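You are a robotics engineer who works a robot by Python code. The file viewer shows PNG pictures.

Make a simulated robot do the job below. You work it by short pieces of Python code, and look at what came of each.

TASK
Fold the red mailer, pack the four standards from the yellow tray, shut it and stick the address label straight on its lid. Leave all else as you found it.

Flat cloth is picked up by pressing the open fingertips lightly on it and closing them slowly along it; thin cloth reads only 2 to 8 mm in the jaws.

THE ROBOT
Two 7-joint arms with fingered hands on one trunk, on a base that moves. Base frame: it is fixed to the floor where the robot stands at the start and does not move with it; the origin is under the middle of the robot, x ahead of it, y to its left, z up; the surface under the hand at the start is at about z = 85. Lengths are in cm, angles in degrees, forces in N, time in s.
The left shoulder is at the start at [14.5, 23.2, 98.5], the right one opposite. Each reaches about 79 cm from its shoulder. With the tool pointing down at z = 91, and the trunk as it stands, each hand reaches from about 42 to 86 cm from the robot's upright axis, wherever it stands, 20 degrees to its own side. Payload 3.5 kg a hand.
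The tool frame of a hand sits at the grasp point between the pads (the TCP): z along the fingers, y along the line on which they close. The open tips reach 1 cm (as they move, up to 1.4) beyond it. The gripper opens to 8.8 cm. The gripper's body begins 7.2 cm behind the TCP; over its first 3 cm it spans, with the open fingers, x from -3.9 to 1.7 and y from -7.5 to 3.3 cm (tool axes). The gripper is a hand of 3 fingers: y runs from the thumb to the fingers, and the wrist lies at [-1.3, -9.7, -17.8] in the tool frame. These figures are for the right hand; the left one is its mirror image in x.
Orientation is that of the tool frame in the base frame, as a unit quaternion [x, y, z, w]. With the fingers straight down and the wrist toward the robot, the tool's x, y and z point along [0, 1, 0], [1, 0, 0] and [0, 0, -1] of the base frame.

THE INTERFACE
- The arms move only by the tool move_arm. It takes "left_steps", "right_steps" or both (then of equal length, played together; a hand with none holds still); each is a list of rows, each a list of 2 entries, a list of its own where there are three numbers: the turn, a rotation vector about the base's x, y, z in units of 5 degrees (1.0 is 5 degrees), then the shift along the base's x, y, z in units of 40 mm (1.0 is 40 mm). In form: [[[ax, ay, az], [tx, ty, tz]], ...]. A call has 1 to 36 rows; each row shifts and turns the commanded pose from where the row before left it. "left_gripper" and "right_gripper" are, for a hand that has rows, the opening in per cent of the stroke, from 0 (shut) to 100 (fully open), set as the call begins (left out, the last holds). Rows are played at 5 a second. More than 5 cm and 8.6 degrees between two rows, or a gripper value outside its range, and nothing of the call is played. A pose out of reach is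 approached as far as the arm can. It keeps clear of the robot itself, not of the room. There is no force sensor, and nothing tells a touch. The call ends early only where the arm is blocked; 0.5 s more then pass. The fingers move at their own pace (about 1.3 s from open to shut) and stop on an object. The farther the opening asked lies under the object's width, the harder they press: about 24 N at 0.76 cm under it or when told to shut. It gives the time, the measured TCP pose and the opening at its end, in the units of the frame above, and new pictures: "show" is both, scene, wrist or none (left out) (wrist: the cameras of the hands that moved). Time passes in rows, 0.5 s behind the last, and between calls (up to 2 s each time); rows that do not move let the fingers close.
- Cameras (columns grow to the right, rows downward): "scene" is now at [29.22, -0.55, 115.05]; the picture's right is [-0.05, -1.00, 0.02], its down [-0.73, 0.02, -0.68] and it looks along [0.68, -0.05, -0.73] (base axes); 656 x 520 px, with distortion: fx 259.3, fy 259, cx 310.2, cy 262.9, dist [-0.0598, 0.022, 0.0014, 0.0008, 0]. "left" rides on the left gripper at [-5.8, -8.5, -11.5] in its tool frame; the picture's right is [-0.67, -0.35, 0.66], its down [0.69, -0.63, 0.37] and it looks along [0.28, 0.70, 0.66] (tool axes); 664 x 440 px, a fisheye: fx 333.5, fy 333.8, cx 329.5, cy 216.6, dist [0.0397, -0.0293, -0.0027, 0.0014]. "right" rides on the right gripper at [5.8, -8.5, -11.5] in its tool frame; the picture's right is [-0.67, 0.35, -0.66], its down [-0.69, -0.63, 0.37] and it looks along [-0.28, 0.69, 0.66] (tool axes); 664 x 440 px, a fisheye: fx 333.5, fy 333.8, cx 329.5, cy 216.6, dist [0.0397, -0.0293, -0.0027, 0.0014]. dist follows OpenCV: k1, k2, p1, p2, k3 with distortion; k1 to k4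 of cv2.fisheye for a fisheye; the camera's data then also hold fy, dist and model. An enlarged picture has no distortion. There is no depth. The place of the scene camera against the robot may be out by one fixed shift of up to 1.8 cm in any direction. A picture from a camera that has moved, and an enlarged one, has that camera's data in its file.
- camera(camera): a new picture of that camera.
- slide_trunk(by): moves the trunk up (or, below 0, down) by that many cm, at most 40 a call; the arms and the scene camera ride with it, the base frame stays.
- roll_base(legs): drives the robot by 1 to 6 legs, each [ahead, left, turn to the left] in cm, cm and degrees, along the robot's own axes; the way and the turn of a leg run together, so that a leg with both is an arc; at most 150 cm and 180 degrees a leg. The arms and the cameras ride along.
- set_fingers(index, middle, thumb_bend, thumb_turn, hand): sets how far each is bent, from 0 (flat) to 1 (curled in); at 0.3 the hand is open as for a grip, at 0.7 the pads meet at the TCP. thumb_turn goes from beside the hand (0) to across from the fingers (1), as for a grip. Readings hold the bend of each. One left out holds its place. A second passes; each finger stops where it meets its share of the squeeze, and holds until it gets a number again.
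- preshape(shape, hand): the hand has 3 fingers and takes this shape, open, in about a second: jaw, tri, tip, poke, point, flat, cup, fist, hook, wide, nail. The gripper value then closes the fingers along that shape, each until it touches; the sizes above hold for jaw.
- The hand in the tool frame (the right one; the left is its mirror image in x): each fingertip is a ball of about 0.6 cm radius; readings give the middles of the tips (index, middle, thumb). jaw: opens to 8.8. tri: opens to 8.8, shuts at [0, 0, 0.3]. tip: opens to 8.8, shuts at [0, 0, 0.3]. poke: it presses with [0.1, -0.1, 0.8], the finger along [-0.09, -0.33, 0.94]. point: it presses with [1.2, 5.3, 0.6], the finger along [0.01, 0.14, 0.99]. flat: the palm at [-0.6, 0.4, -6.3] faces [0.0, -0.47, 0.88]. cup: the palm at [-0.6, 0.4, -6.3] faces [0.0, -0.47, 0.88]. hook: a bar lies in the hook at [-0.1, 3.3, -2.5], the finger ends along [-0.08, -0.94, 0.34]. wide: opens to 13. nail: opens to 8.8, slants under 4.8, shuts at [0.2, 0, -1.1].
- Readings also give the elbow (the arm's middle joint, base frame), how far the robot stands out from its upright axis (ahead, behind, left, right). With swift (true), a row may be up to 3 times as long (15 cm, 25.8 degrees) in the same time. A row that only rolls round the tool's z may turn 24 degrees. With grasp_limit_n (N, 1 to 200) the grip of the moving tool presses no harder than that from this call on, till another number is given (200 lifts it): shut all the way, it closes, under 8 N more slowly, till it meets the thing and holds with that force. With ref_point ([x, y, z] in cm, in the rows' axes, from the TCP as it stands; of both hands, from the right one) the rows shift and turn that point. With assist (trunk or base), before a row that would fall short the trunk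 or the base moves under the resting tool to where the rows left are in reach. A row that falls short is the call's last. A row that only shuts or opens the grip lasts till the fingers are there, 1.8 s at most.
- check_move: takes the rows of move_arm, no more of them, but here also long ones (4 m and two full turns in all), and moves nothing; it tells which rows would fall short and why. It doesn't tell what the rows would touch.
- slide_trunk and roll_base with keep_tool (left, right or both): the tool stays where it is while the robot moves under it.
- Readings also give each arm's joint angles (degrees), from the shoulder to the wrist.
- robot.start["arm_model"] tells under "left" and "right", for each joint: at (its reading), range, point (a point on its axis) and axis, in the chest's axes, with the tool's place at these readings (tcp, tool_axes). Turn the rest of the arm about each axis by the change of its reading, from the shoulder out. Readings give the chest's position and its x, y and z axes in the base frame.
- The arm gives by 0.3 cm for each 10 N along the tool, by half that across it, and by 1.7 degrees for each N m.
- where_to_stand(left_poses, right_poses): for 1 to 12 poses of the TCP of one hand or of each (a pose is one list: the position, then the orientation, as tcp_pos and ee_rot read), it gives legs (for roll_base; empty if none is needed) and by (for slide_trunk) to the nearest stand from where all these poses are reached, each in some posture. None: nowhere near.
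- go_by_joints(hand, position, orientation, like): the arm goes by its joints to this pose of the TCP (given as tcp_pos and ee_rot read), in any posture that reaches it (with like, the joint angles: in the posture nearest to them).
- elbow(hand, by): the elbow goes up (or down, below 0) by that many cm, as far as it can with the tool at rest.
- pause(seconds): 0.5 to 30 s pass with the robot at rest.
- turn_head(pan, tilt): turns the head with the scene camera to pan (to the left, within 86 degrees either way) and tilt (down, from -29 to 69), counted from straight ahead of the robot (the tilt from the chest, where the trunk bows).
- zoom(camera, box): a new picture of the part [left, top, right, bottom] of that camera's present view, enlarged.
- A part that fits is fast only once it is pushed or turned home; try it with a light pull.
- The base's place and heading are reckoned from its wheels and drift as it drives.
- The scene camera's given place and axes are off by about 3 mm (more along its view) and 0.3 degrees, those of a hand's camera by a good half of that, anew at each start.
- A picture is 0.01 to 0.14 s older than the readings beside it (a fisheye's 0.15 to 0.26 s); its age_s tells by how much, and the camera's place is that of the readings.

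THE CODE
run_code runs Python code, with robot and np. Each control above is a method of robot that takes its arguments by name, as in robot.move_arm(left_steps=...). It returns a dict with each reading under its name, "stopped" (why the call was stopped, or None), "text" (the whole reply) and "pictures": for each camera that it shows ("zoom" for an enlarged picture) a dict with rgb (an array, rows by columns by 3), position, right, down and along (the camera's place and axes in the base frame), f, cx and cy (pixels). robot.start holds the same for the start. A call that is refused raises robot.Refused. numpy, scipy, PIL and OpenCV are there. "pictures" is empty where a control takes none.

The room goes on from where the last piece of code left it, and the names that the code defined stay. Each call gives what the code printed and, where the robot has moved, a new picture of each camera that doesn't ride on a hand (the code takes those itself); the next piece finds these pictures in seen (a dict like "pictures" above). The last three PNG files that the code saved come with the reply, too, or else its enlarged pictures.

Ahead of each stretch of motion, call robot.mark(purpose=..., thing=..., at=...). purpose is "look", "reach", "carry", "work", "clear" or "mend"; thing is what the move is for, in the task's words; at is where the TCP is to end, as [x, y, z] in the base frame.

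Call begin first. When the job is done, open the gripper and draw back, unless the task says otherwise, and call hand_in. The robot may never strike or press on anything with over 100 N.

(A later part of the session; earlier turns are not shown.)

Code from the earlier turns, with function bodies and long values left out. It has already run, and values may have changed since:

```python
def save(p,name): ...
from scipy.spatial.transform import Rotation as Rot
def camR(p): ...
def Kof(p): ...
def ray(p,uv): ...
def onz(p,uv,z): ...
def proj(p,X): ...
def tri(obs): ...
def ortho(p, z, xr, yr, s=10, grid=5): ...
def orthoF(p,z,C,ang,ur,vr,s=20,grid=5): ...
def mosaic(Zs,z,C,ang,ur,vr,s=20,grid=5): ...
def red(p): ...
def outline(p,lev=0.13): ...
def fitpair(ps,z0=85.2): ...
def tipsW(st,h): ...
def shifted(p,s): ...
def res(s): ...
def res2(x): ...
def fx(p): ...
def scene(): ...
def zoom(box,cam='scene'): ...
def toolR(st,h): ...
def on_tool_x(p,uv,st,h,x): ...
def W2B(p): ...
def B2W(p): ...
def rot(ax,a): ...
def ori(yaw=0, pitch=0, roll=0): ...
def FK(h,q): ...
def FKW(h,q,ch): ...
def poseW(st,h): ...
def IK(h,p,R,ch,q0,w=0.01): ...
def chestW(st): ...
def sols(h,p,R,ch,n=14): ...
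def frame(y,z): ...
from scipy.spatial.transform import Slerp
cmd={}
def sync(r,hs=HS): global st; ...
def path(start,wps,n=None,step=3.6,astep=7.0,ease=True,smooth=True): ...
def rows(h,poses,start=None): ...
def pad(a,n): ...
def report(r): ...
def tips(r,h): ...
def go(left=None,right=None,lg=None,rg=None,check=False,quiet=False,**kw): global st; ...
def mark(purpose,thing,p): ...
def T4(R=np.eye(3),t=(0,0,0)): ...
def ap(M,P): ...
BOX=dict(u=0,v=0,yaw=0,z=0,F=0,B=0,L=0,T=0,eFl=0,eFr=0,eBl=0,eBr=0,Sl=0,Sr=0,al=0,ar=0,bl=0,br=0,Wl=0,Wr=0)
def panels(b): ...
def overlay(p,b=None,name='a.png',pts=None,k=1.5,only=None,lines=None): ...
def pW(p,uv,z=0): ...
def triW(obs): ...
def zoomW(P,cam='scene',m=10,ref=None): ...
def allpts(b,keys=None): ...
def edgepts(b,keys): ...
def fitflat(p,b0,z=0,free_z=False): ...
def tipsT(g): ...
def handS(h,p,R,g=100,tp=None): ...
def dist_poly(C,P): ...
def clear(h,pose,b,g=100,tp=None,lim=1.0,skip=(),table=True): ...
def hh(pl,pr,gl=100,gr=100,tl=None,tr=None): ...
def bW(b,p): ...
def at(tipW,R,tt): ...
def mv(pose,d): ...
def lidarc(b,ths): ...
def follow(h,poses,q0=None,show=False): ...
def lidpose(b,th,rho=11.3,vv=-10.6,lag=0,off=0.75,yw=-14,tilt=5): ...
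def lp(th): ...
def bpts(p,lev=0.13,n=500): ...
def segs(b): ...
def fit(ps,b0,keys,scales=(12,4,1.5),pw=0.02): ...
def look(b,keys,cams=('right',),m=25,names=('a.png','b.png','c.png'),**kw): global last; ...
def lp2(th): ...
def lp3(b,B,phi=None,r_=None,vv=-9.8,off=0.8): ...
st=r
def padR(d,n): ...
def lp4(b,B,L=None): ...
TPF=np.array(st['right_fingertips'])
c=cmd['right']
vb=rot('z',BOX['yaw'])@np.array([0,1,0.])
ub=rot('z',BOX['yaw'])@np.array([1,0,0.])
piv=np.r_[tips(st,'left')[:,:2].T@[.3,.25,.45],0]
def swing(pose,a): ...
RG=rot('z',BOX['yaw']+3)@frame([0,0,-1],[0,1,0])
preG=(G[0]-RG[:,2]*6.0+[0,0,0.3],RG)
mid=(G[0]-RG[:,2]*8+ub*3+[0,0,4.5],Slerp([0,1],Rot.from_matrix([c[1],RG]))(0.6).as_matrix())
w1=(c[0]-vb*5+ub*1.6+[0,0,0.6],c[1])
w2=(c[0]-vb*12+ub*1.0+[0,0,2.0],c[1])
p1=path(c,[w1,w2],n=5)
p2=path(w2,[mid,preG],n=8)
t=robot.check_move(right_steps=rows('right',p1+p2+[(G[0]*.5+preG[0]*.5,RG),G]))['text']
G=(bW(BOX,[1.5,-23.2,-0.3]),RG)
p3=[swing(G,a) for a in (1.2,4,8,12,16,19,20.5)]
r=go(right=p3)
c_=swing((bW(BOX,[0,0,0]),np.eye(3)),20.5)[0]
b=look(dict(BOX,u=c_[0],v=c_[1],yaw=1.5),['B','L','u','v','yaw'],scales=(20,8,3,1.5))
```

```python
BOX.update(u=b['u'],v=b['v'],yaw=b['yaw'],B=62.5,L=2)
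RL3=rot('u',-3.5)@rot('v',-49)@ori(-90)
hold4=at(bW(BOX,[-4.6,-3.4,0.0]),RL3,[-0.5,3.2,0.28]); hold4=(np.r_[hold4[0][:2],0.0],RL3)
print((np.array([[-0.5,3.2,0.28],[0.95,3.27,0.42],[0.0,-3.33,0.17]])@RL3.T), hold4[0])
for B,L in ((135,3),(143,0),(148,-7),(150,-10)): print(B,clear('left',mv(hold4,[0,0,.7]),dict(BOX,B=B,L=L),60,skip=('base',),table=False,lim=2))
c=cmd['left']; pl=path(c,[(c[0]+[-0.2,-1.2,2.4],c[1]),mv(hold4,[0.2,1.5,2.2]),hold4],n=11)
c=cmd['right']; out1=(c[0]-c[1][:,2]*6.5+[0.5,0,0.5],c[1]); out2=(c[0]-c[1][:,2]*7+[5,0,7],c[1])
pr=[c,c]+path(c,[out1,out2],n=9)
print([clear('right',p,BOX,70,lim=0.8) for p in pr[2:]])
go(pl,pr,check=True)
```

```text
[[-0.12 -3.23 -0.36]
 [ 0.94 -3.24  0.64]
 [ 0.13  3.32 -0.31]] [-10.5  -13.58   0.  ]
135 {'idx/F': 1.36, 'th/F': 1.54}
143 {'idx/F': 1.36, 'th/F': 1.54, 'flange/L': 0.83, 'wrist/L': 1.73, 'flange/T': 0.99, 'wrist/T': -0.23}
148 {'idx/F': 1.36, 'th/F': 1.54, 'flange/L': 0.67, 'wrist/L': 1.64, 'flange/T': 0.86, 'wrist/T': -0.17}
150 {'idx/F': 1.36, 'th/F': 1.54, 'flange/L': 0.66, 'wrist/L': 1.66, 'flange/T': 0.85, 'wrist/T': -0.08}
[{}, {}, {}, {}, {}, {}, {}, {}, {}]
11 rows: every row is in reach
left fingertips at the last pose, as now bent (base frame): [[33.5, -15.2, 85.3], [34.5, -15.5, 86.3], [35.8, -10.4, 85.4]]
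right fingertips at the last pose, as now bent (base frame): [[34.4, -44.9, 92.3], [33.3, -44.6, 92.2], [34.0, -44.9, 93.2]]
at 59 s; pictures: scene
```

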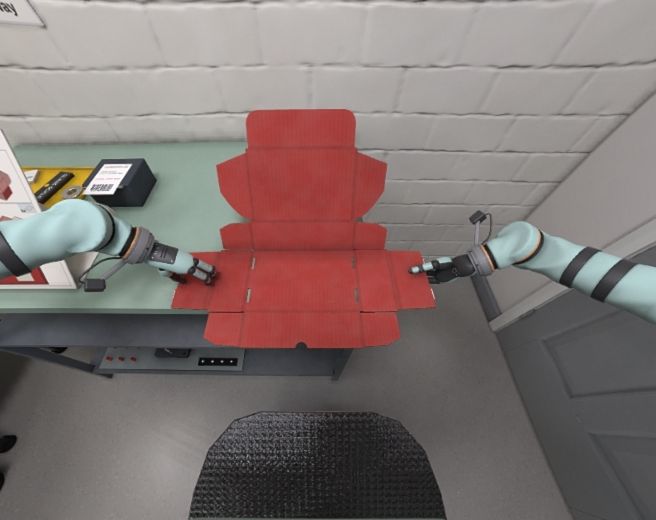

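```python
mark('reach','red mailer',hold4[0])
r=go(pl,pr,lg=60,rg=70); print(r['left_fingertips'])
r=robot.preshape(shape='flat',hand='right'); st=r; report(r); print(r['right_fingertips'])
b=look(BOX,['B','L','u','v','yaw'])
```

```text
left tcp [-10.63 -13.37   0.46] err [-0.13  0.21  0.46] aerr [-0.1 -0.3  0. ] gap 5.24 bend [0.48, 0.46, 0.45, 1.0] elbow [-29.  25.   9.] q [ 34.  43. -60. 135.  20. -64.   4.]
    tips [[-10.61, -16.39, 0.25], [-9.78, -16.53, 1.07], [-10.33, -9.9, 0.35]]
right tcp [  1.08 -43.53   6.78] err [-0.19  0.08  0.2 ] aerr [-0.1  0.1 -0.2] gap 6.1 bend [0.42, 0.42, 0.42, 0.99] elbow [-26. -65.  24.] q [  53.   72.  -56.   75.  -66.   88. -123.]
    tips [[1.55, -43.22, 3.08], [0.16, -43.19, 3.1], [1.07, -43.2, 10.54]]
t 61.9 chest [-47.94 -15.96  29.38]
[[-0.29, 3.0, 0.28], [0.86, 3.19, 0.38], [0.28, -3.47, 0.15]]
left tcp [-10.73 -13.24   0.64] err [-0.23  0.34  0.64] aerr [-0.1 -0.4  0.2] gap 5.48 bend [0.47, 0.46, 0.44, 1.0] elbow [-29.  25.   9.] q [ 34.  43. -60. 135.  20. -64.   4.]
    tips [[-10.72, -16.4, 0.38], [-9.87, -16.39, 1.24], [-10.36, -9.83, 0.41]]
right tcp [  1.09 -43.52   6.75] err [-0.18  0.09  0.17] aerr [-0.   0.1 -0.1] gap 8.07 bend [0.05, 0.02, 0.32, 0.13] elbow [-26. -65.  24.] q [  53.   72.  -56.   75.  -66.   88. -123.]
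    tips [[2.07, -44.99, -0.92], [0.31, -45.04, -1.92], [5.47, -46.84, 2.43]]
t 62.8 chest [-47.95 -15.96  29.37]
[[0.87, 7.67, -1.54], [-0.89, 8.67, -1.45], [4.11, 4.32, -3.64]]
fit {'B': 59.49, 'L': 2.23, 'u': -6.13, 'v': -14.74, 'yaw': 1.18} med px 1.22
at 63 s; pictures: scene, a.png, b.png
```

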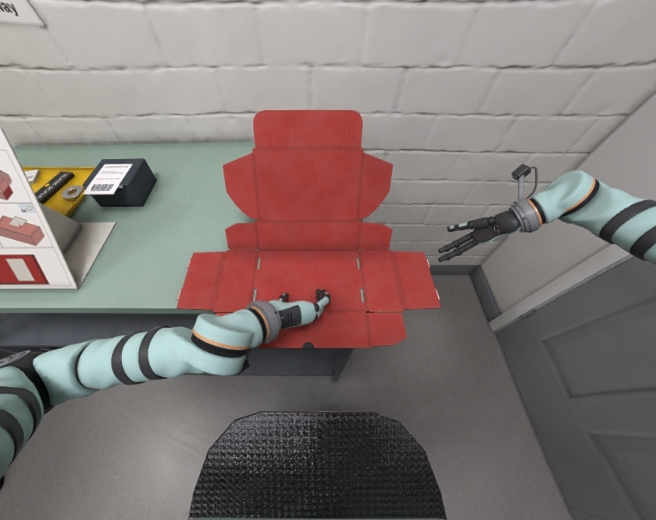

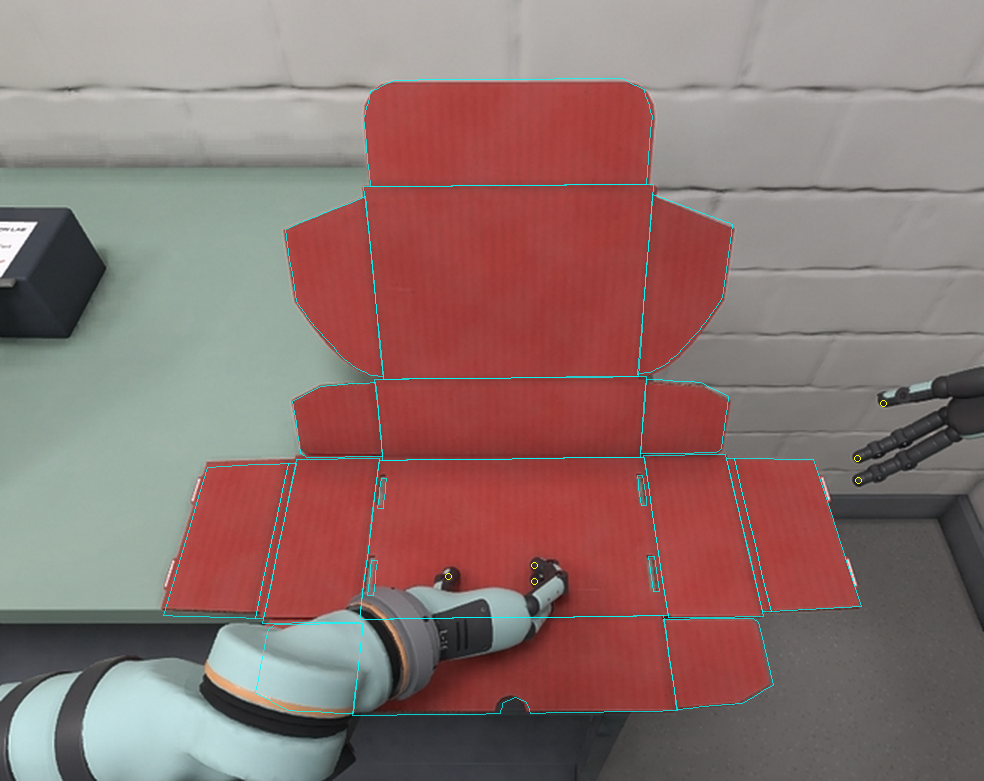

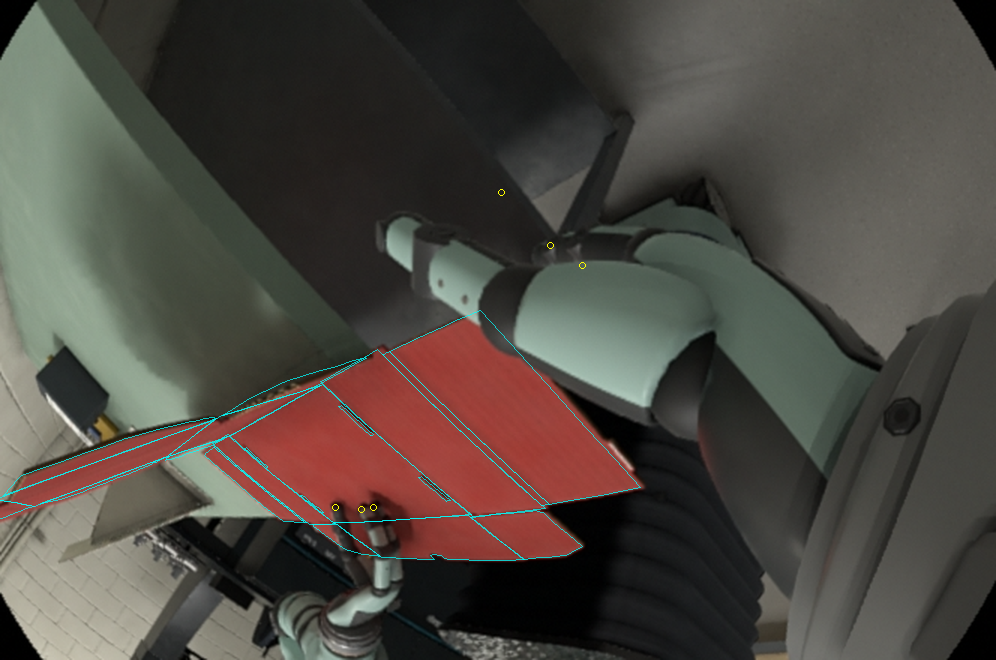

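```python
BOX.update(u=b['u'],v=b['v'],yaw=b['yaw'],B=60,L=2)
TPF=np.array([[0.87,7.67,-1.54],[-0.89,8.67,-1.45],[4.11,4.32,-3.64]])
dT=np.array([0,0.74,0.673]); nT=np.array([0,-0.673,0.74]); MT_=np.stack([np.cross(nT,dT),nT,dT],1)
def lp5(b,B,off=0.88):
    a=np.radians(B); w=np.array([np.sin(a),0,-np.cos(a)]); e=np.array([np.cos(a),0,np.sin(a)])
    t=np.interp(B,[60,90,120,145,176],[0.08,0.22,0.5,0.8,1.1]); s=np.interp(B,[60,100,176],[0.12,0.2,0.0]); ro=np.radians(np.interp(B,[60,110,176],[18,22,10]))
    R=rot('z',b['yaw'])@padR(np.array([0,1,0])-t*w-s*e,[-np.sin(ro),0,np.cos(ro)])
    tip=np.array([7.35,np.interp(B,[60,100],[-8.5,-6.5]),0])+e*5.9+w*off
    return at(bW(b,tip),R,TPF[1])
for B in (60,75,90,110,130,146,160,175):
    bb=dict(BOX,B=B,L=0,eBr=-np.interp(B,[120,145,176],[0,20,40])); p=lp5(BOX,B)
    print(B,p[0],{k:v for k,v in clear('right',p,bb,tp=TPF,lim=1.0).items()},hh(poseW(st,'left'),p,60,100,None,TPF)[0])
P0=lp5(BOX,52); vb=rot('z',BOX['yaw'])@np.array([0,1,0.])
pre=(P0[0]-vb*11.5+[-0.5,0,0.5],P0[1])
pa=path(cmd['right'],[pre,P0],n=10)
print([clear('right',p,BOX,tp=TPF,lim=.8) for p in pa])
Bs=[58,66,74,82,90,98,106,114,121,128,134,140,144,146]
arc=[lp5(BOX,B) for B in Bs]; arc2=[lp5(BOX,B) for B in (152,159,166,172,175)]
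print([x[0].round() for x in follow('right',pa+arc+arc2)[4::4]])
go(right=pa+arc+arc2,check=True)
```

```text
60 [  4.59 -28.14  11.73] {'mid/B': 0.2, 'midtip/B': 0.21, 'idxtip/L': 0.99, 'mid/L': 0.72, 'midtip/L': 0.9, 'mid/eBr': 0.2, 'palm/eBr': 0.15, 'mid/Wr': 0.88} 15.3
75 [  3.33 -27.18  12.7 ] {'mid/B': 0.25, 'midtip/B': 0.21, 'mid/L': 0.71, 'midtip/L': 0.9, 'mid/eBr': 0.42, 'palm/eBr': 0.62, 'mid/Wr': 0.84} 14.0
90 [  1.74 -25.99  13.42] {'mid/B': 0.29, 'midtip/B': 0.21, 'mid/L': 0.79, 'midtip/L': 0.9, 'mid/eBr': 0.73, 'mid/Wr': 0.9} 12.6
110 [ -0.31 -24.83  13.73] {'mid/B': 0.41, 'midtip/B': 0.21, 'mid/L': 0.92, 'midtip/L': 0.9} 10.6
130 [ -2.12 -23.58  13.46] {'mid/B': 0.52, 'midtip/B': 0.21, 'midtip/L': 0.9} 8.8
146 [ -3.77 -22.24  12.65] {'mid/B': 0.59, 'midtip/B': 0.21, 'midtip/L': 0.9} 7.4
160 [ -4.96 -21.09  11.5 ] {'mid/B': 0.64, 'midtip/B': 0.21, 'midtip/L': 0.9} 6.5
175 [ -5.47 -19.93   9.96] {'midtip/base': 0.72, 'mid/B': 0.68, 'midtip/B': 0.21, 'midtip/L': 0.9} 5.9
[{}, {}, {}, {}, {}, {}, {}, {'mid/eBr': 0.6, 'midtip/eBr': 0.59}, {}, {}]
[array([  59.,   50.,  -56.,   38.,  -62.,  125., -166.]), array([  54.,   29.,  -21.,   36.,  -88.,  127., -162.]), array([  50.,   28.,  -18.,   52.,  -88.,  118., -149.]), array([  49.,   31.,  -21.,   64.,  -92.,  117., -144.]), array([  50.,   34.,  -25.,   74.,  -98.,  115., -134.]), array([  47.,   36.,  -24.,   86., -105.,  110., -120.]), array([  40.,   35.,  -22.,  104., -119.,  100.,  -94.])]
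29 rows: right hand would fall short: row 7 (row 7: joint 7 at its end (1 is at the shoulder); short by 1.3 cm and 6.0 degrees; another posture of the arm reaches the last pose; with assist the robot looks for a place from which the rows are in reach)
right fingertips at the last pose, as now bent (base frame): [[38.8, -22.5, 88.3], [37.2, -22.2, 87.0], [41.2, -24.8, 92.3]]
at 63 s; pictures: scene
```

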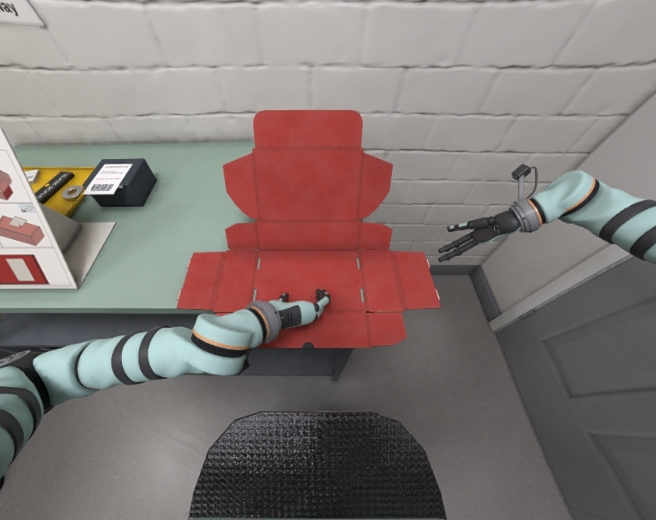

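```python
def lp5(b,B,off=0.88):
    a=np.radians(B); w=np.array([np.sin(a),0,-np.cos(a)]); e=np.array([np.cos(a),0,np.sin(a)])
    t=np.interp(B,[60,90,120,145,176],[0.1,0.22,0.5,0.8,1.1]); s=np.interp(B,[60,100,176],[0.15,0.2,0.0]); ro=np.radians(np.interp(B,[60,110,176],[5,18,10]))
    R=rot('z',b['yaw'])@padR(np.array([0,1,0])-t*w-s*e,[-np.sin(ro),0,np.cos(ro)])
    tip=np.array([7.35,np.interp(B,[60,100],[-8.5,-6.5]),0])+e*5.9+w*off
    return at(bW(b,tip),R,TPF[1])
P0=lp5(BOX,53); tip0=P0[0]+P0[1]@TPF[1]
pre=at(tip0-vb*11.5+[-0.2,0,0],rot('z',-8)@rot('u',-8)@P0[1],TPF[1])
pa=path(cmd['right'],[pre,P0],n=10)
print([clear('right',p,BOX,tp=TPF,lim=.8) for p in pa])
arc=[lp5(BOX,B) for B in Bs]; arc2=[lp5(BOX,B) for B in (152,159,166,172,175)]
t=robot.check_move(right_steps=rows('right',pa+arc+arc2))['text']; print(t)
if t.startswith('every'):
    mark('work','red mailer back wall',arc[-1][0])
    r=go(right=pa+arc[:8],quiet=True)
    b=look(dict(BOX,B=112,L=0),['B','L','u','v','yaw'],cams=('left',)); report(r); print(r['right_fingertips'])
```

```text
[{}, {}, {}, {}, {}, {}, {}, {'mid/eBr': 0.72}, {}, {}]
every row is in reach
right fingertips at the last pose, as now bent (base frame): [[38.8, -22.5, 88.3], [37.2, -22.2, 87.1], [41.2, -24.8, 92.3]]
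fit {'B': 109.5, 'L': 2.56, 'u': -6.28, 'v': -14.58, 'yaw': 1.28} med px 3.32
left tcp [-10.68 -13.52   0.41] err [-0.17  0.06  0.41] aerr [-0.3 -0.3 -0.2] gap 4.96 bend [0.48, 0.47, 0.49, 1.0] elbow [-29.  25.   8.] q [ 34.  43. -60. 135.  21. -64.   4.]
    tips [[-10.55, -16.47, 0.28], [-9.87, -16.72, 1.05], [-10.37, -10.43, 0.25]]
right tcp [ -0.23 -24.41  14.04] err [0.03 0.07 0.23] aerr [ 0.  -0.3 -0.1] gap 0.01 bend [0.0, 0.0, 0.32, 0.0] elbow [-19. -55.  18.] q [  61.   46.  -54.   68.  -56.   98. -143.]
    tips [[1.66, -20.95, 6.63], [-0.04, -20.94, 5.71], [4.73, -23.18, 9.05]]
t 66.9 chest [-47.79 -16.02  29.15]
[[0.96, 8.11, -1.92], [-0.77, 8.86, -1.51], [3.41, 4.91, -3.92]]
at 67 s; pictures: scene, a.png, b.png
```

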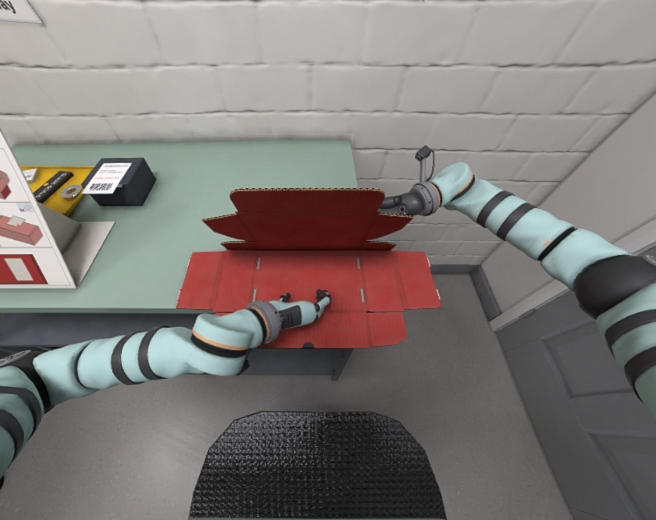

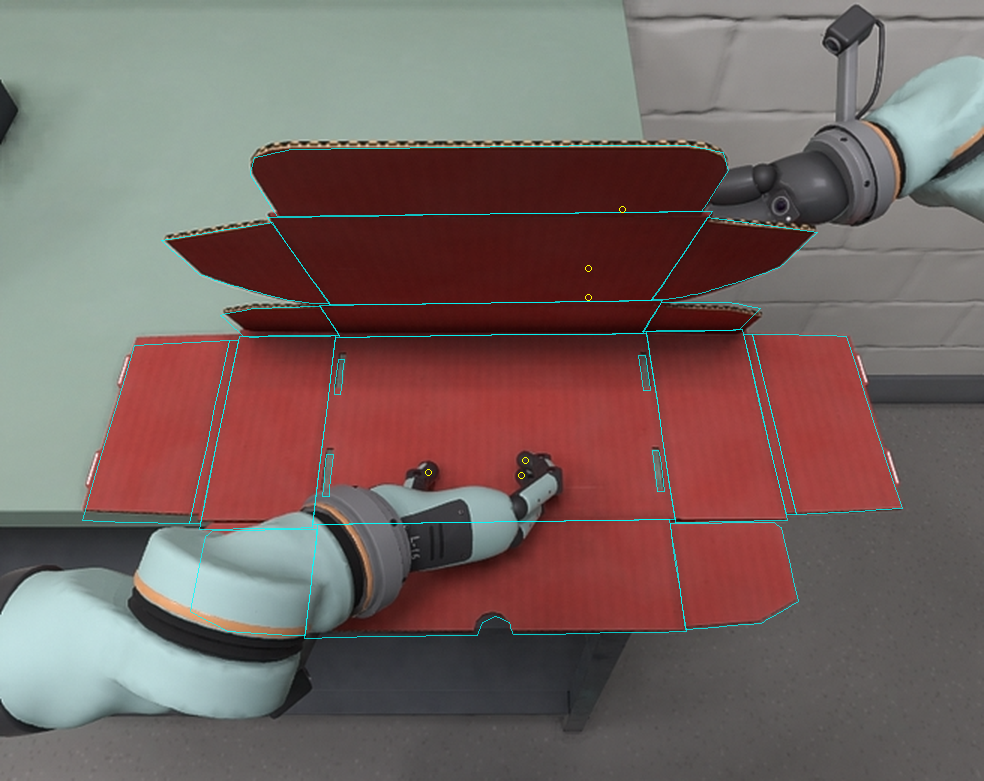

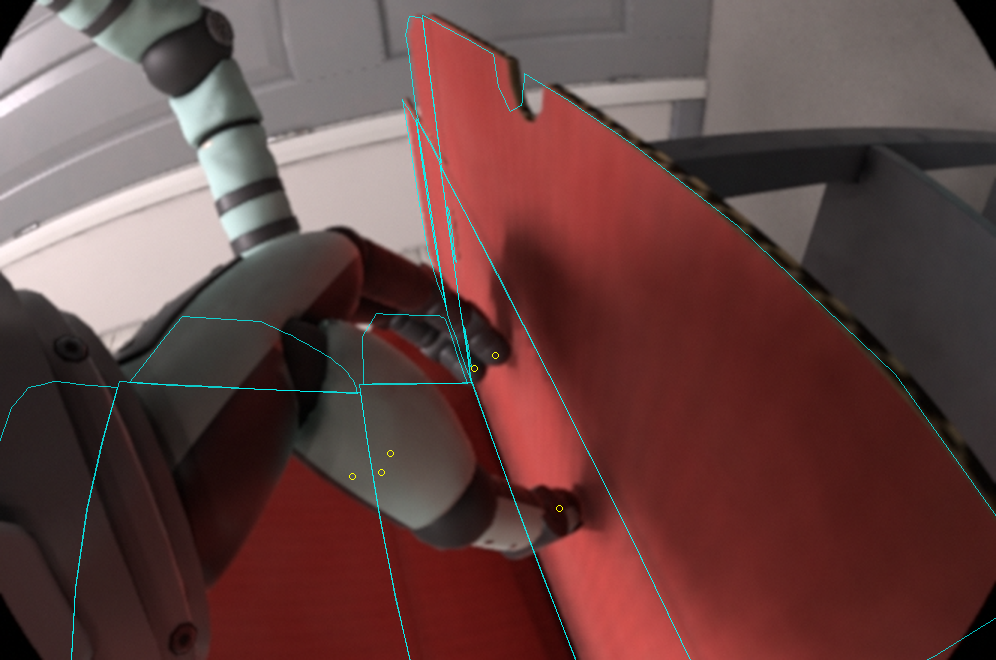

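```python
r=go(right=arc[8:]+[lp5(BOX,148)]); print(r['right_fingertips'])
def Bfrom(r,b):
    t=(tips(r,'right')[1]-[b['u'],b['v'],b['z']])@rot('z',b['yaw']); x,z=t[0]-7.35,t[2]; rho=np.hypot(x,z)
    return np.degrees(np.arctan2(z,x)+np.arcsin(0.8/rho))
print('B from tip',Bfrom(r,BOX))
Z=zoomW(allpts(dict(BOX,B=145,L=0)),m=15); save(Z,'a.png')
Ll=robot.camera(camera='left')['pictures']['left']; overlay(Ll,dict(BOX,B=145,L=-3),'b.png')
Rr=robot.camera(camera='right')['pictures']['right']; overlay(Rr,dict(BOX,B=145,L=-3),'c.png')
```

```text
left tcp [-10.68 -13.54   0.41] err [-0.17  0.04  0.41] aerr [-0.4 -0.4 -0.1] gap 4.96 bend [0.48, 0.47, 0.49, 1.0] elbow [-29.  25.   8.] q [ 34.  43. -60. 135.  21. -64.   4.]
    tips [[-10.54, -16.5, 0.28], [-9.87, -16.74, 1.05], [-10.38, -10.46, 0.25]]
right tcp [ -3.68 -22.    12.83] err [ 0.1  -0.01  0.3 ] aerr [-0.3 -1.5 -0.1] gap 0.01 bend [0.0, 0.03, 0.32, 0.0] elbow [-19. -58.  22.] q [  64.   53.  -58.   86.  -65.   84. -124.]
    tips [[-1.1, -20.88, 4.93], [-2.64, -21.1, 4.26], [1.73, -22.21, 8.16]]
t 68.9 chest [-47.81 -16.05  29.16]
[[0.96, 8.11, -1.92], [-0.6, 8.54, -1.41], [3.41, 4.91, -3.92]]
B from tip 140.08580849085297
at 69 s; pictures: scene, a.png, b.png, c.png
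```

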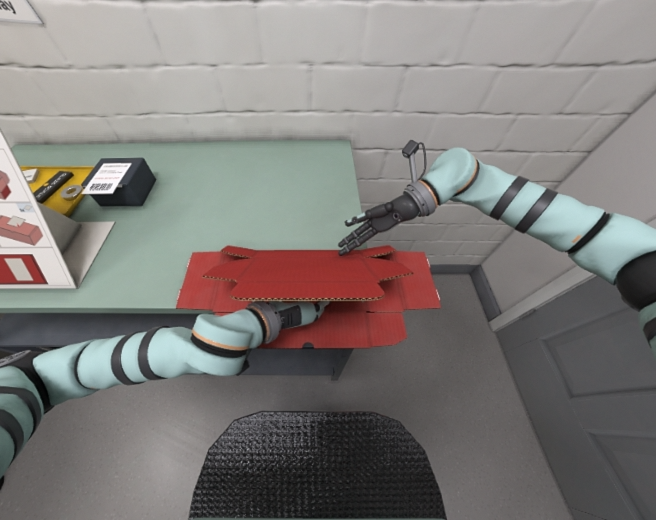

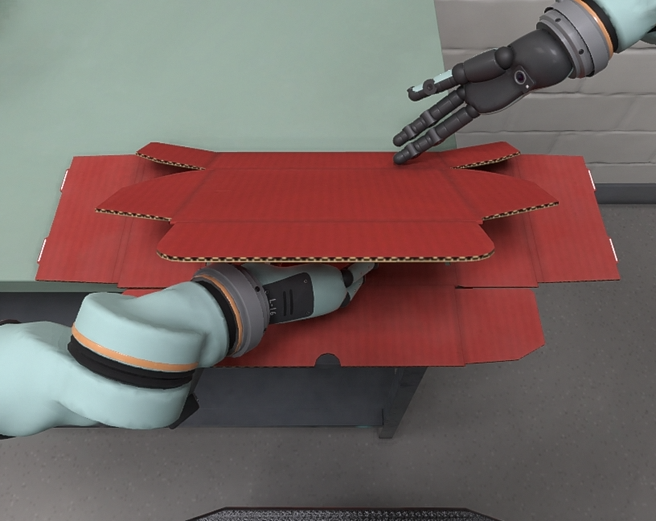

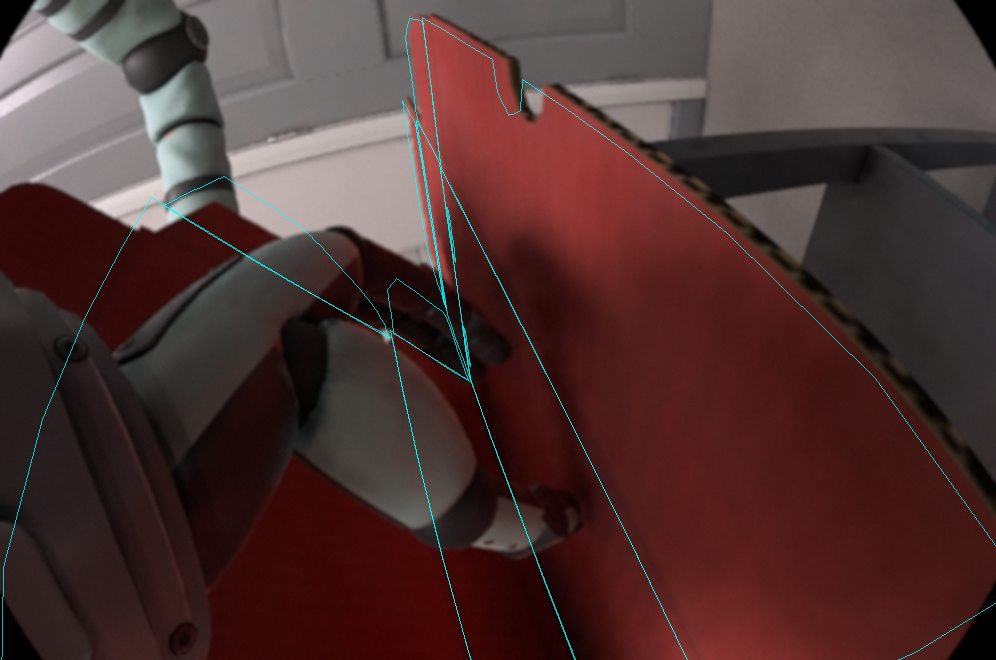

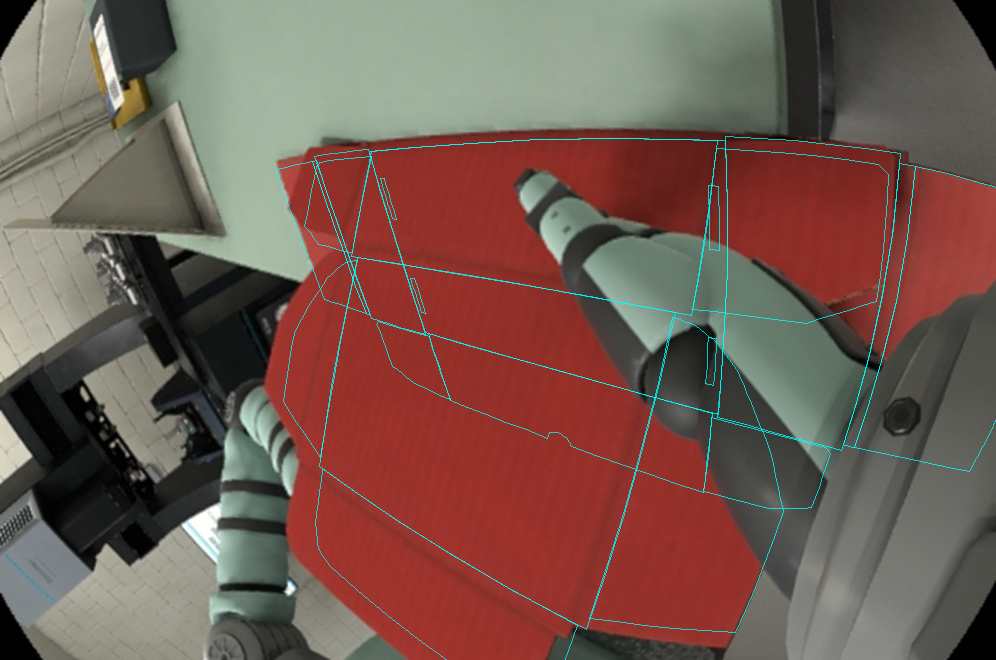

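```python
Zq=zoom([200,232,280,292]); save(Zq,'c.png')
r=robot.pause(seconds=8); st=r; print('B from tip',Bfrom(r,BOX), r['right_fingertips'])
arc=[lp5(BOX,B) for B in (145,138,130,122,114,106,98,90,82,74,66,60,57)]
r=go(right=arc)
b=look(dict(BOX,B=68,L=2),['B','L','u','v','yaw','eBl','eBr'],cams=('left',))
print(Bfrom(r,BOX),clear('right',poseW(st,'right'),b,tp=st['right_fingertips'],lim=2))
```

```text
B from tip 141.47250626875143 [[0.96, 8.11, -1.92], [-0.91, 8.92, -1.56], [3.41, 4.91, -3.92]]
left tcp [-10.72 -13.53   0.42] err [-0.21  0.05  0.42] aerr [-0.4 -0.3 -0.1] gap 4.95 bend [0.48, 0.47, 0.49, 1.0] elbow [-29.  25.   8.] q [ 34.  43. -60. 135.  21. -64.   4.]
    tips [[-10.68, -16.64, 0.2], [-9.91, -16.72, 1.06], [-10.42, -10.44, 0.26]]
right tcp [  6.6  -27.64  11.99] err [0.07 0.17 0.32] aerr [-0.2 -0.1  0.1] gap 0.01 bend [0.0, 0.0, 0.32, 0.0] elbow [-18. -51.  16.] q [  60.   37.  -52.   44.  -51.  108. -146.]
    tips [[7.36, -23.24, 4.89], [5.42, -22.9, 4.37], [10.37, -26.37, 6.05]]
t 80.2 chest [-47.89 -15.96  29.21]
fit {'B': 75.81, 'L': 5.31, 'u': -6.35, 'v': -14.7, 'yaw': 1.02, 'eBl': -3.13, 'eBr': 15.39} med px 2.7
55.69322811607419 {}
at 80 s; pictures: scene, c.png, a.png, b.png
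```

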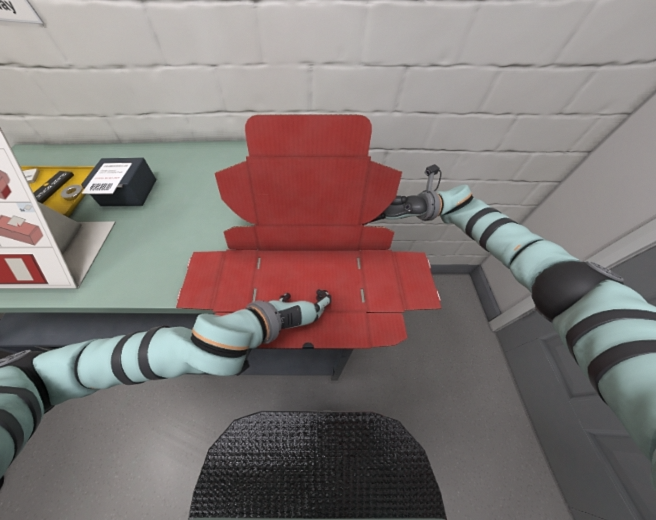

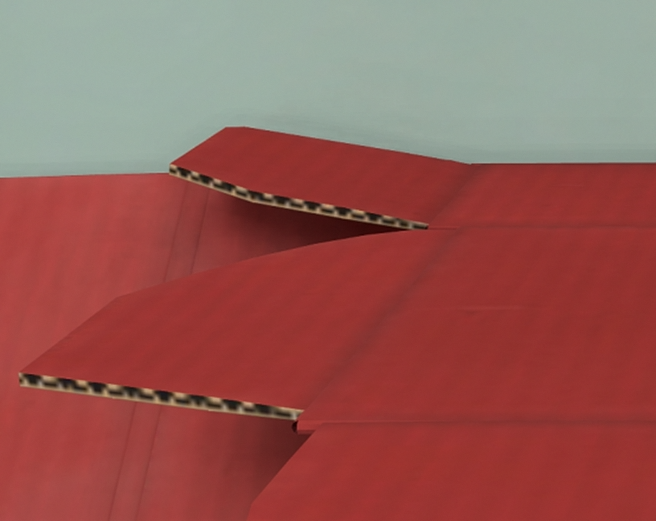

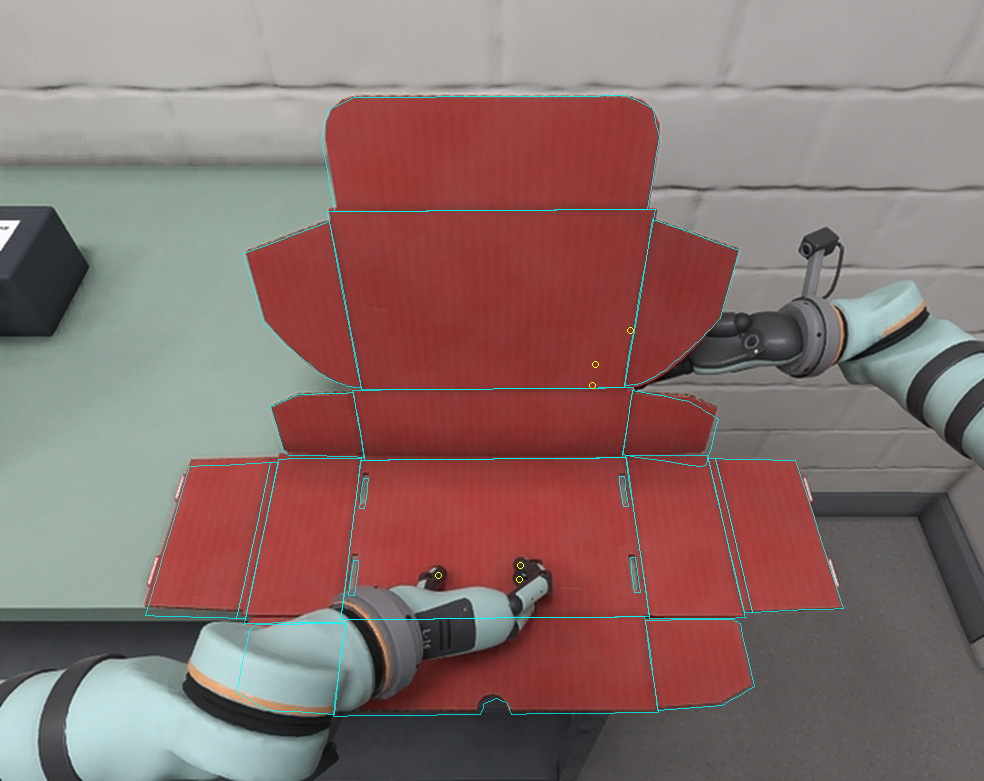

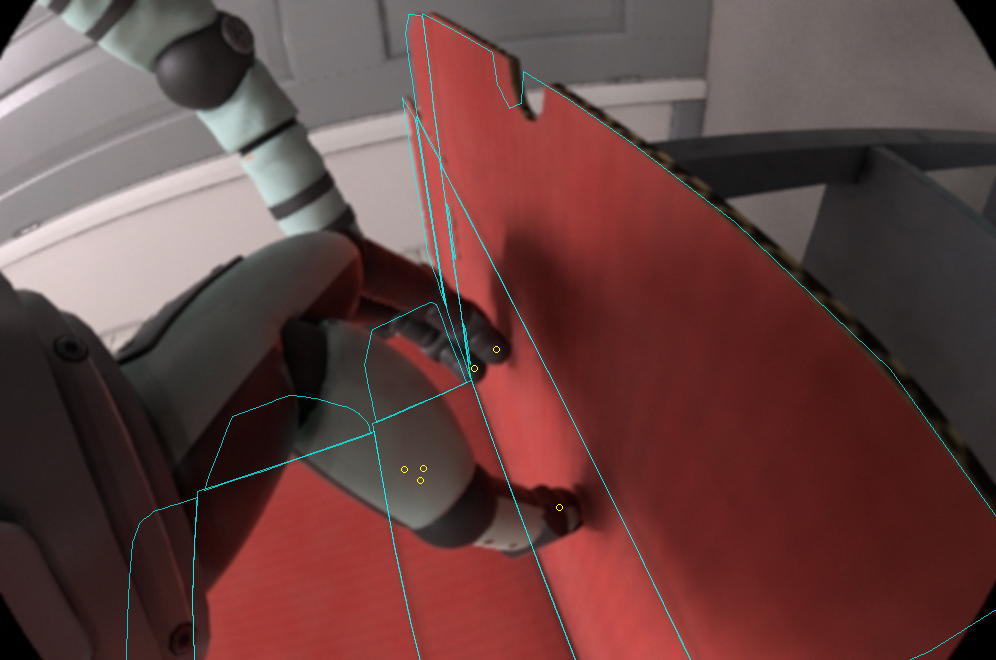

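```python
Z=zoomW(allpts(dict(BOX,B=77,L=4),['B','eBl','eBr','base','L']),m=8)
Z2=last[0]
b=fit([Z,Z2],dict(BOX,B=77,L=4),['B','L','u','v','yaw','eBl','eBr'],scales=(4,1.5,0.8))
overlay(Z,b,'a.png')
Rr=robot.camera(camera='right')['pictures']['right']; overlay(Rr,b,'b.png')
```

```text
fit {'B': 80.6, 'L': -0.48, 'u': -6.02, 'v': -14.62, 'yaw': 0.23, 'eBl': -0.29, 'eBr': -0.43} med px 0.66
at 80 s; pictures: a.png, b.png
```

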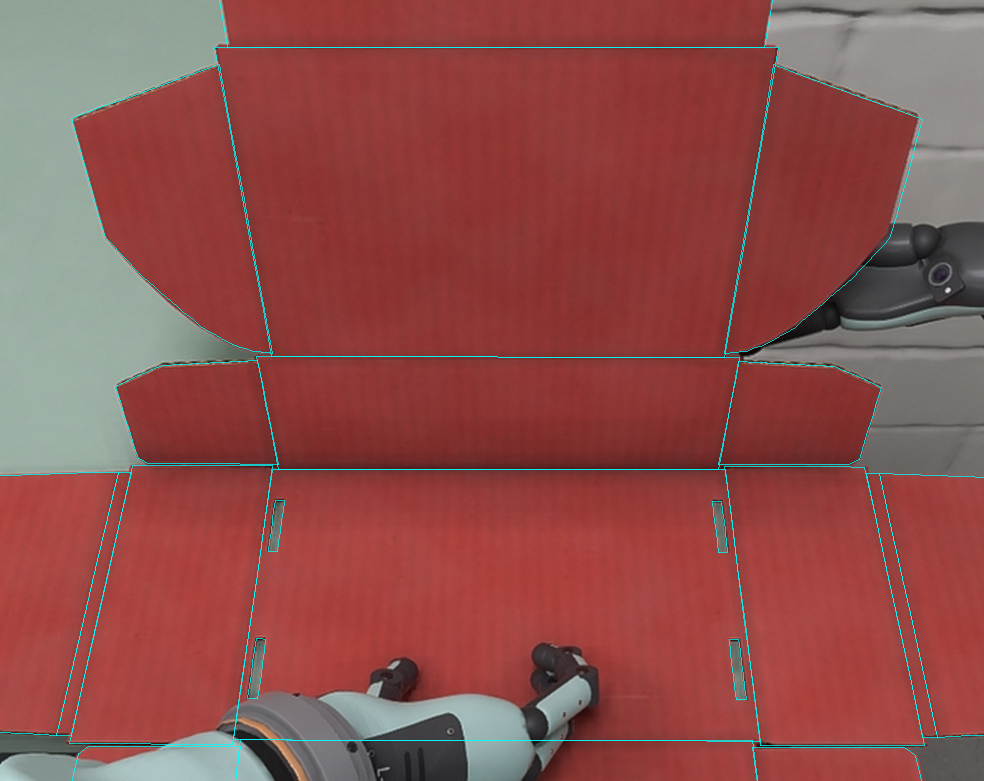

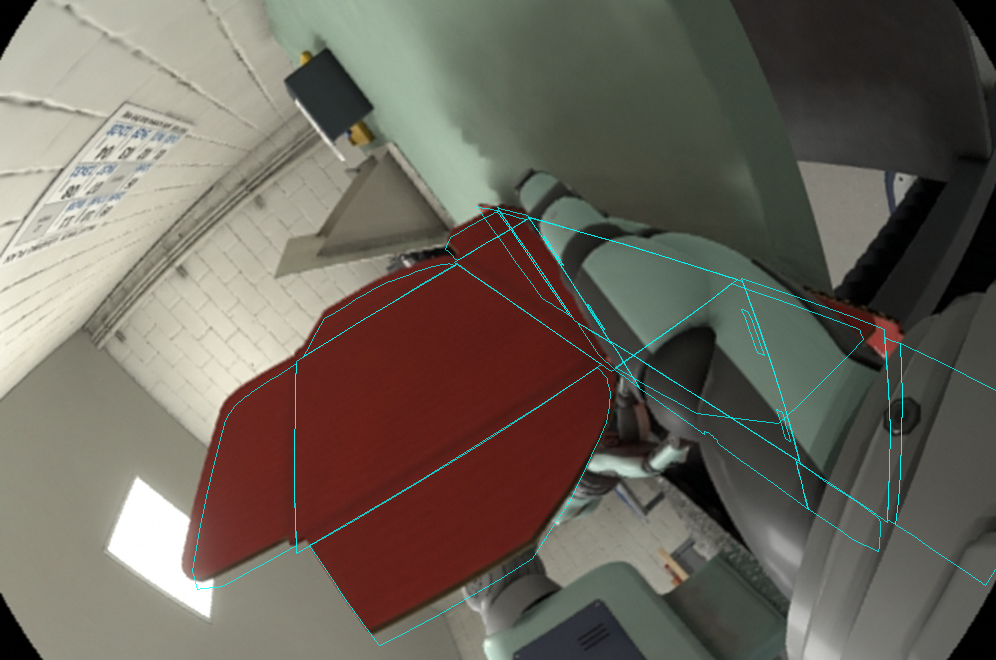

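```python
BOX.update(u=b['u'],v=b['v'],yaw=b['yaw'],B=80,L=0)
mark('work','red mailer back wall',lp5(BOX,143)[0])
r=go(right=[lp5(BOX,B) for B in (62,71,80,89,98,107,116,125,133,140,143.5)]); print(Bfrom(r,BOX),r['right_fingertips'])
r=robot.pause(seconds=4); st=r; report(r)
r=go(right=[lp5(BOX,B) for B in (140,132,123,114,105,96,87,79,74)],quiet=True)
def lookS(b,keys,parts=None,m=10,scales=(8,3,1.2),name='a.png'):
    global last
    Z=zoomW(allpts(b,parts),m=m); last=[Z]
    if keys: b=fit([Z],b,keys,scales=scales)
    overlay(Z,b,name,np.vstack([tips(st,'left'),tips(st,'right')])); return b
b=lookS(dict(BOX,B=85),['B','L','u','v','yaw'])
```

```text
left tcp [-10.72 -13.53   0.42] err [-0.21  0.05  0.42] aerr [-0.5 -0.4 -0.1] gap 4.97 bend [0.48, 0.47, 0.49, 1.0] elbow [-29.  25.   8.] q [ 34.  43. -60. 135.  21. -64.   4.]
    tips [[-10.68, -16.64, 0.2], [-9.91, -16.72, 1.07], [-10.42, -10.44, 0.26]]
right tcp [ -3.3  -22.31  13.13] err [ 0.03 -0.04  0.28] aerr [-0.2 -1.1 -0.1] gap 0.01 bend [0.0, 0.02, 0.32, 0.0] elbow [-19. -57.  21.] q [  63.   52.  -56.   84.  -64.   86. -126.]
    tips [[-0.89, -20.84, 5.23], [-2.42, -20.99, 4.48], [2.01, -22.31, 8.34]]
t 82.9 chest [-47.81 -15.95  29.29]
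137.07052770918747 [[0.96, 8.11, -1.92], [-0.57, 8.66, -1.41], [3.41, 4.91, -3.92]]
left tcp [-10.72 -13.51   0.41] err [-0.22  0.07  0.41] aerr [-0.5 -0.4 -0.1] gap 4.98 bend [0.47, 0.47, 0.49, 1.0] elbow [-29.  25.   8.] q [ 34.  43. -60. 135.  21. -64.   4.]
    tips [[-10.69, -16.62, 0.19], [-9.92, -16.7, 1.06], [-10.42, -10.42, 0.25]]
right tcp [ -3.29 -21.91  13.3 ] err [0.04 0.37 0.45] aerr [ 0.4 -1.3 -0.1] gap 0.01 bend [0.0, 0.0, 0.32, 0.0] elbow [-19. -57.  21.] q [  63.   52.  -56.   84.  -64.   86. -127.]
    tips [[-0.85, -20.36, 5.42], [-2.58, -20.71, 4.38], [2.03, -21.86, 8.53]]
t 86.9 chest [-47.83 -15.9   29.29]
fit {'B': 79.71, 'L': 1.31, 'u': -6.09, 'v': -14.64, 'yaw': 0.19} med px 0.76
at 89 s; pictures: scene, a.png
```

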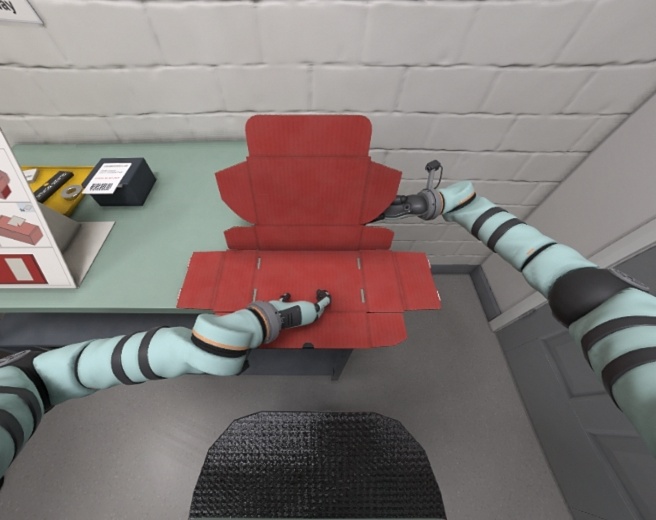

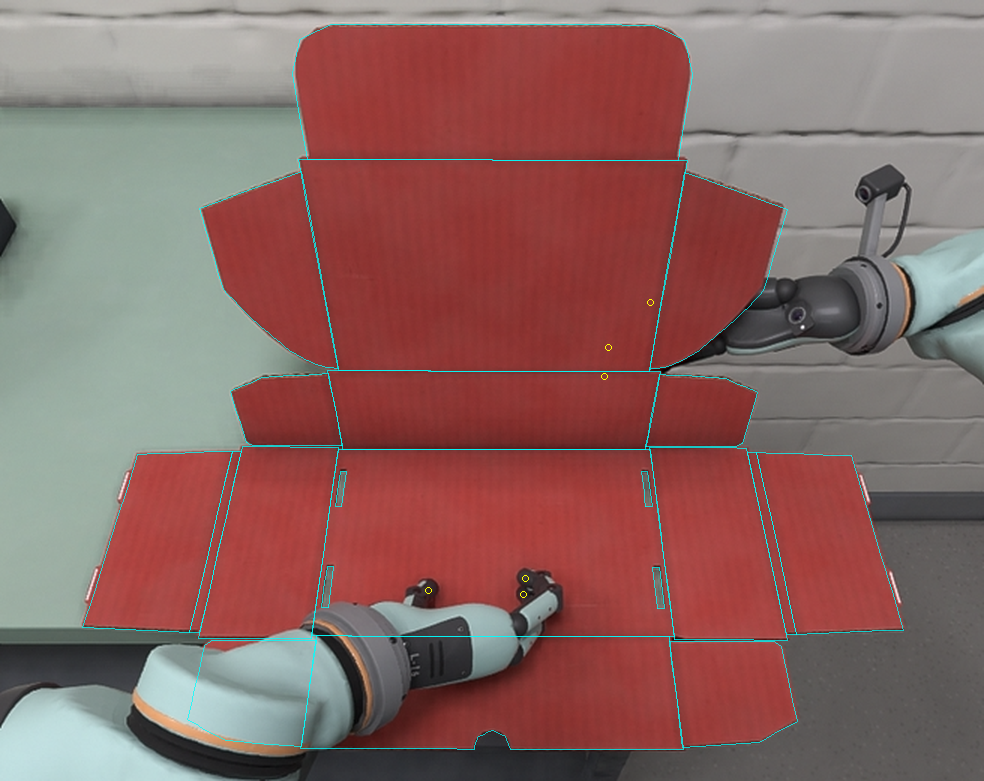

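```python
BOX.update(u=-6.05,v=-14.63,yaw=0.2,B=80,L=0.5,z=-0.27)
TPF=np.array([[0.96,8.11,-1.92],[-0.8,8.86,-1.51],[3.41,4.91,-3.92]])
def earpt(b,key,al,a,c,off=0.75):
    sg=1 if key[2]=='l' else -1; M0=T4(rot('z',b['yaw']),(b['u'],b['v'],b['z']))
    if key[1]=='F': M=M0@T4(rot('v',b['F']),(-7.35,0,0)); a=-a
    else: M=M0@T4(rot('v',-b['B']),(7.35,0,0))
    return ap(M@T4(rot('u',sg*al),(0,sg*11.12,0)),[(a,sg*c,-off)])[0]
def flatR(gam,inc,ro,sg=-1):
    # right hand (sg=-1) points toward +v; gam turns it toward +u; inc: down; ro: palm from up toward -u
    R=rot('z',-gam)@rot('u',-inc)@rot('v',-ro)
    return padR(R@[0,1,0],R@[0,0,1])
def eBr(al,off=0.75):
    R=rot('z',BOX['yaw'])@flatR(np.interp(al,[0,40,145],[-6,0,28]),np.interp(al,[0,60,145],[10,15,20]),np.interp(al,[0,30,145],[10,15,65]))
    return at(earpt(dict(BOX,B=np.interp(al,[0,30,90,145],[80,84,80,75])),'eBr',al,2.6,4.7,off),R,TPF[1])
als=[0,12,25,40,55,70,85,100,114,127,137,144,147]
for al in als[::2]:
    print(al,{k:v for k,v in clear('right',eBr(al),dict(BOX,eBr=al),tp=TPF,lim=1.2).items()},hh(poseW(st,'left'),eBr(al),60,100,None,TPF)[0])
pa=path(cmd['right'],[eBr(0,1.7)],n=4)
print([clear('right',p,BOX,tp=TPF,lim=.8) for p in pa])
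arc=[eBr(a) for a in als]
print([x[0].round() for x in follow('right',pa+arc)[3::3]])
go(right=pa+arc,check=True)
```

```text
0 {'mid/eBr': 0.01, 'midtip/eBr': 0.08} 17.2
25 {'mid/eBr': 0.16, 'midtip/eBr': -0.06} 15.8
55 {'mid/eBr': 0.46, 'midtip/eBr': 0.02} 13.6
85 {'idxtip/eBr': 0.84, 'mid/eBr': 0.66, 'midtip/eBr': 0.08} 11.3
114 {'idx/eBr': 0.99, 'idxtip/eBr': 0.41, 'mid/eBr': 0.68, 'midtip/eBr': 0.04} 9.6
137 {'idx/eBr': 0.68, 'idxtip/eBr': 0.15, 'mid/eBr': 0.55, 'midtip/eBr': -0.07} 9.1
147 {'idx/eBr': 0.56, 'idxtip/eBr': 0.06, 'mid/eBr': 0.47, 'midtip/eBr': -0.12} 9.2
[{}, {}, {}, {}]
[array([  51.,   49.,  -49.,   55.,  -52.,  105., -149.]), array([  42.,   56.,  -44.,   75.,  -47.,   89., -143.]), array([  30.,   62.,  -36.,   98.,  -47.,   64., -144.]), array([  26.,   62.,  -37.,  114.,  -54.,   39., -141.]), array([  32.,   63.,  -47.,  119.,  -66.,   22., -131.])]
17 rows: every row is in reach
right fingertips at the last pose, as now bent (base frame): [[40.2, -25.0, 90.8], [40.2, -24.8, 88.6], [38.3, -27.0, 94.5]]
at 89 s; pictures: scene
```

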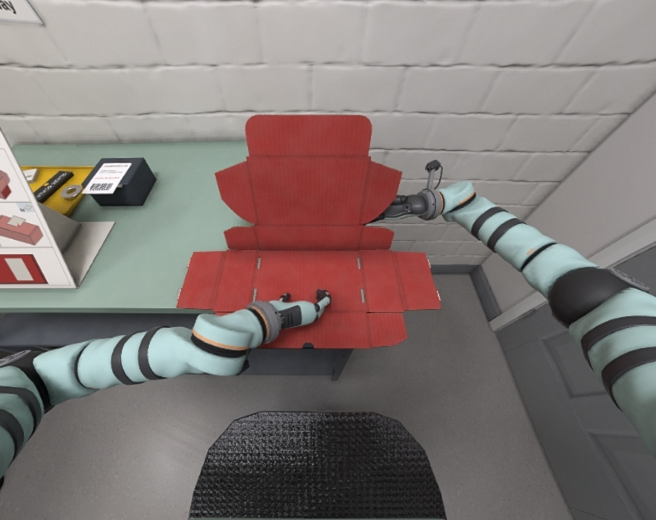

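```python
mark('work','red mailer back right ear',arc[-1][0])
r=go(right=pa+arc); print(r['right_fingertips'])
b=lookS(dict(BOX,eBr=145,B=76),['B','L','u','v','yaw'])
Zq=zoomW(allpts(dict(b,eBr=90),['eBr','slotr0','slotr1']),m=25); overlay(Zq,b,'b.png',tips(st,'right'))
Ll=robot.camera(camera='left')['pictures']['left']; overlay(Ll,b,'c.png')
```

```text
left tcp [-10.7  -13.55   0.42] err [-0.2   0.03  0.42] aerr [-0.2 -0.3 -0.1] gap 4.97 bend [0.47, 0.47, 0.49, 1.0] elbow [-29.  25.   8.] q [ 34.  43. -60. 135.  21. -64.   4.]
    tips [[-10.67, -16.66, 0.19], [-9.9, -16.75, 1.05], [-10.4, -10.47, 0.27]]
right tcp [ -8.46 -22.67   8.87] err [-0.16  0.18  0.41] aerr [-0.1 -0.1 -0.1] gap 0.01 bend [0.0, 0.0, 0.32, 0.0] elbow [-30. -65.  17.] q [  36.   65.  -51.  119.  -61.   18. -132.]
    tips [[-0.84, -22.48, 5.35], [-1.03, -22.39, 3.29], [-1.7, -25.0, 8.98]]
t 93.1 chest [-47.86 -16.02  29.2 ]
[[0.96, 8.11, -1.92], [-0.89, 9.05, -1.91], [3.41, 4.91, -3.92]]
fit {'B': 67.82, 'L': 3.02, 'u': -6.06, 'v': -14.61, 'yaw': 0.27} med px 0.89
at 93 s; pictures: scene, a.png, b.png, c.png
```

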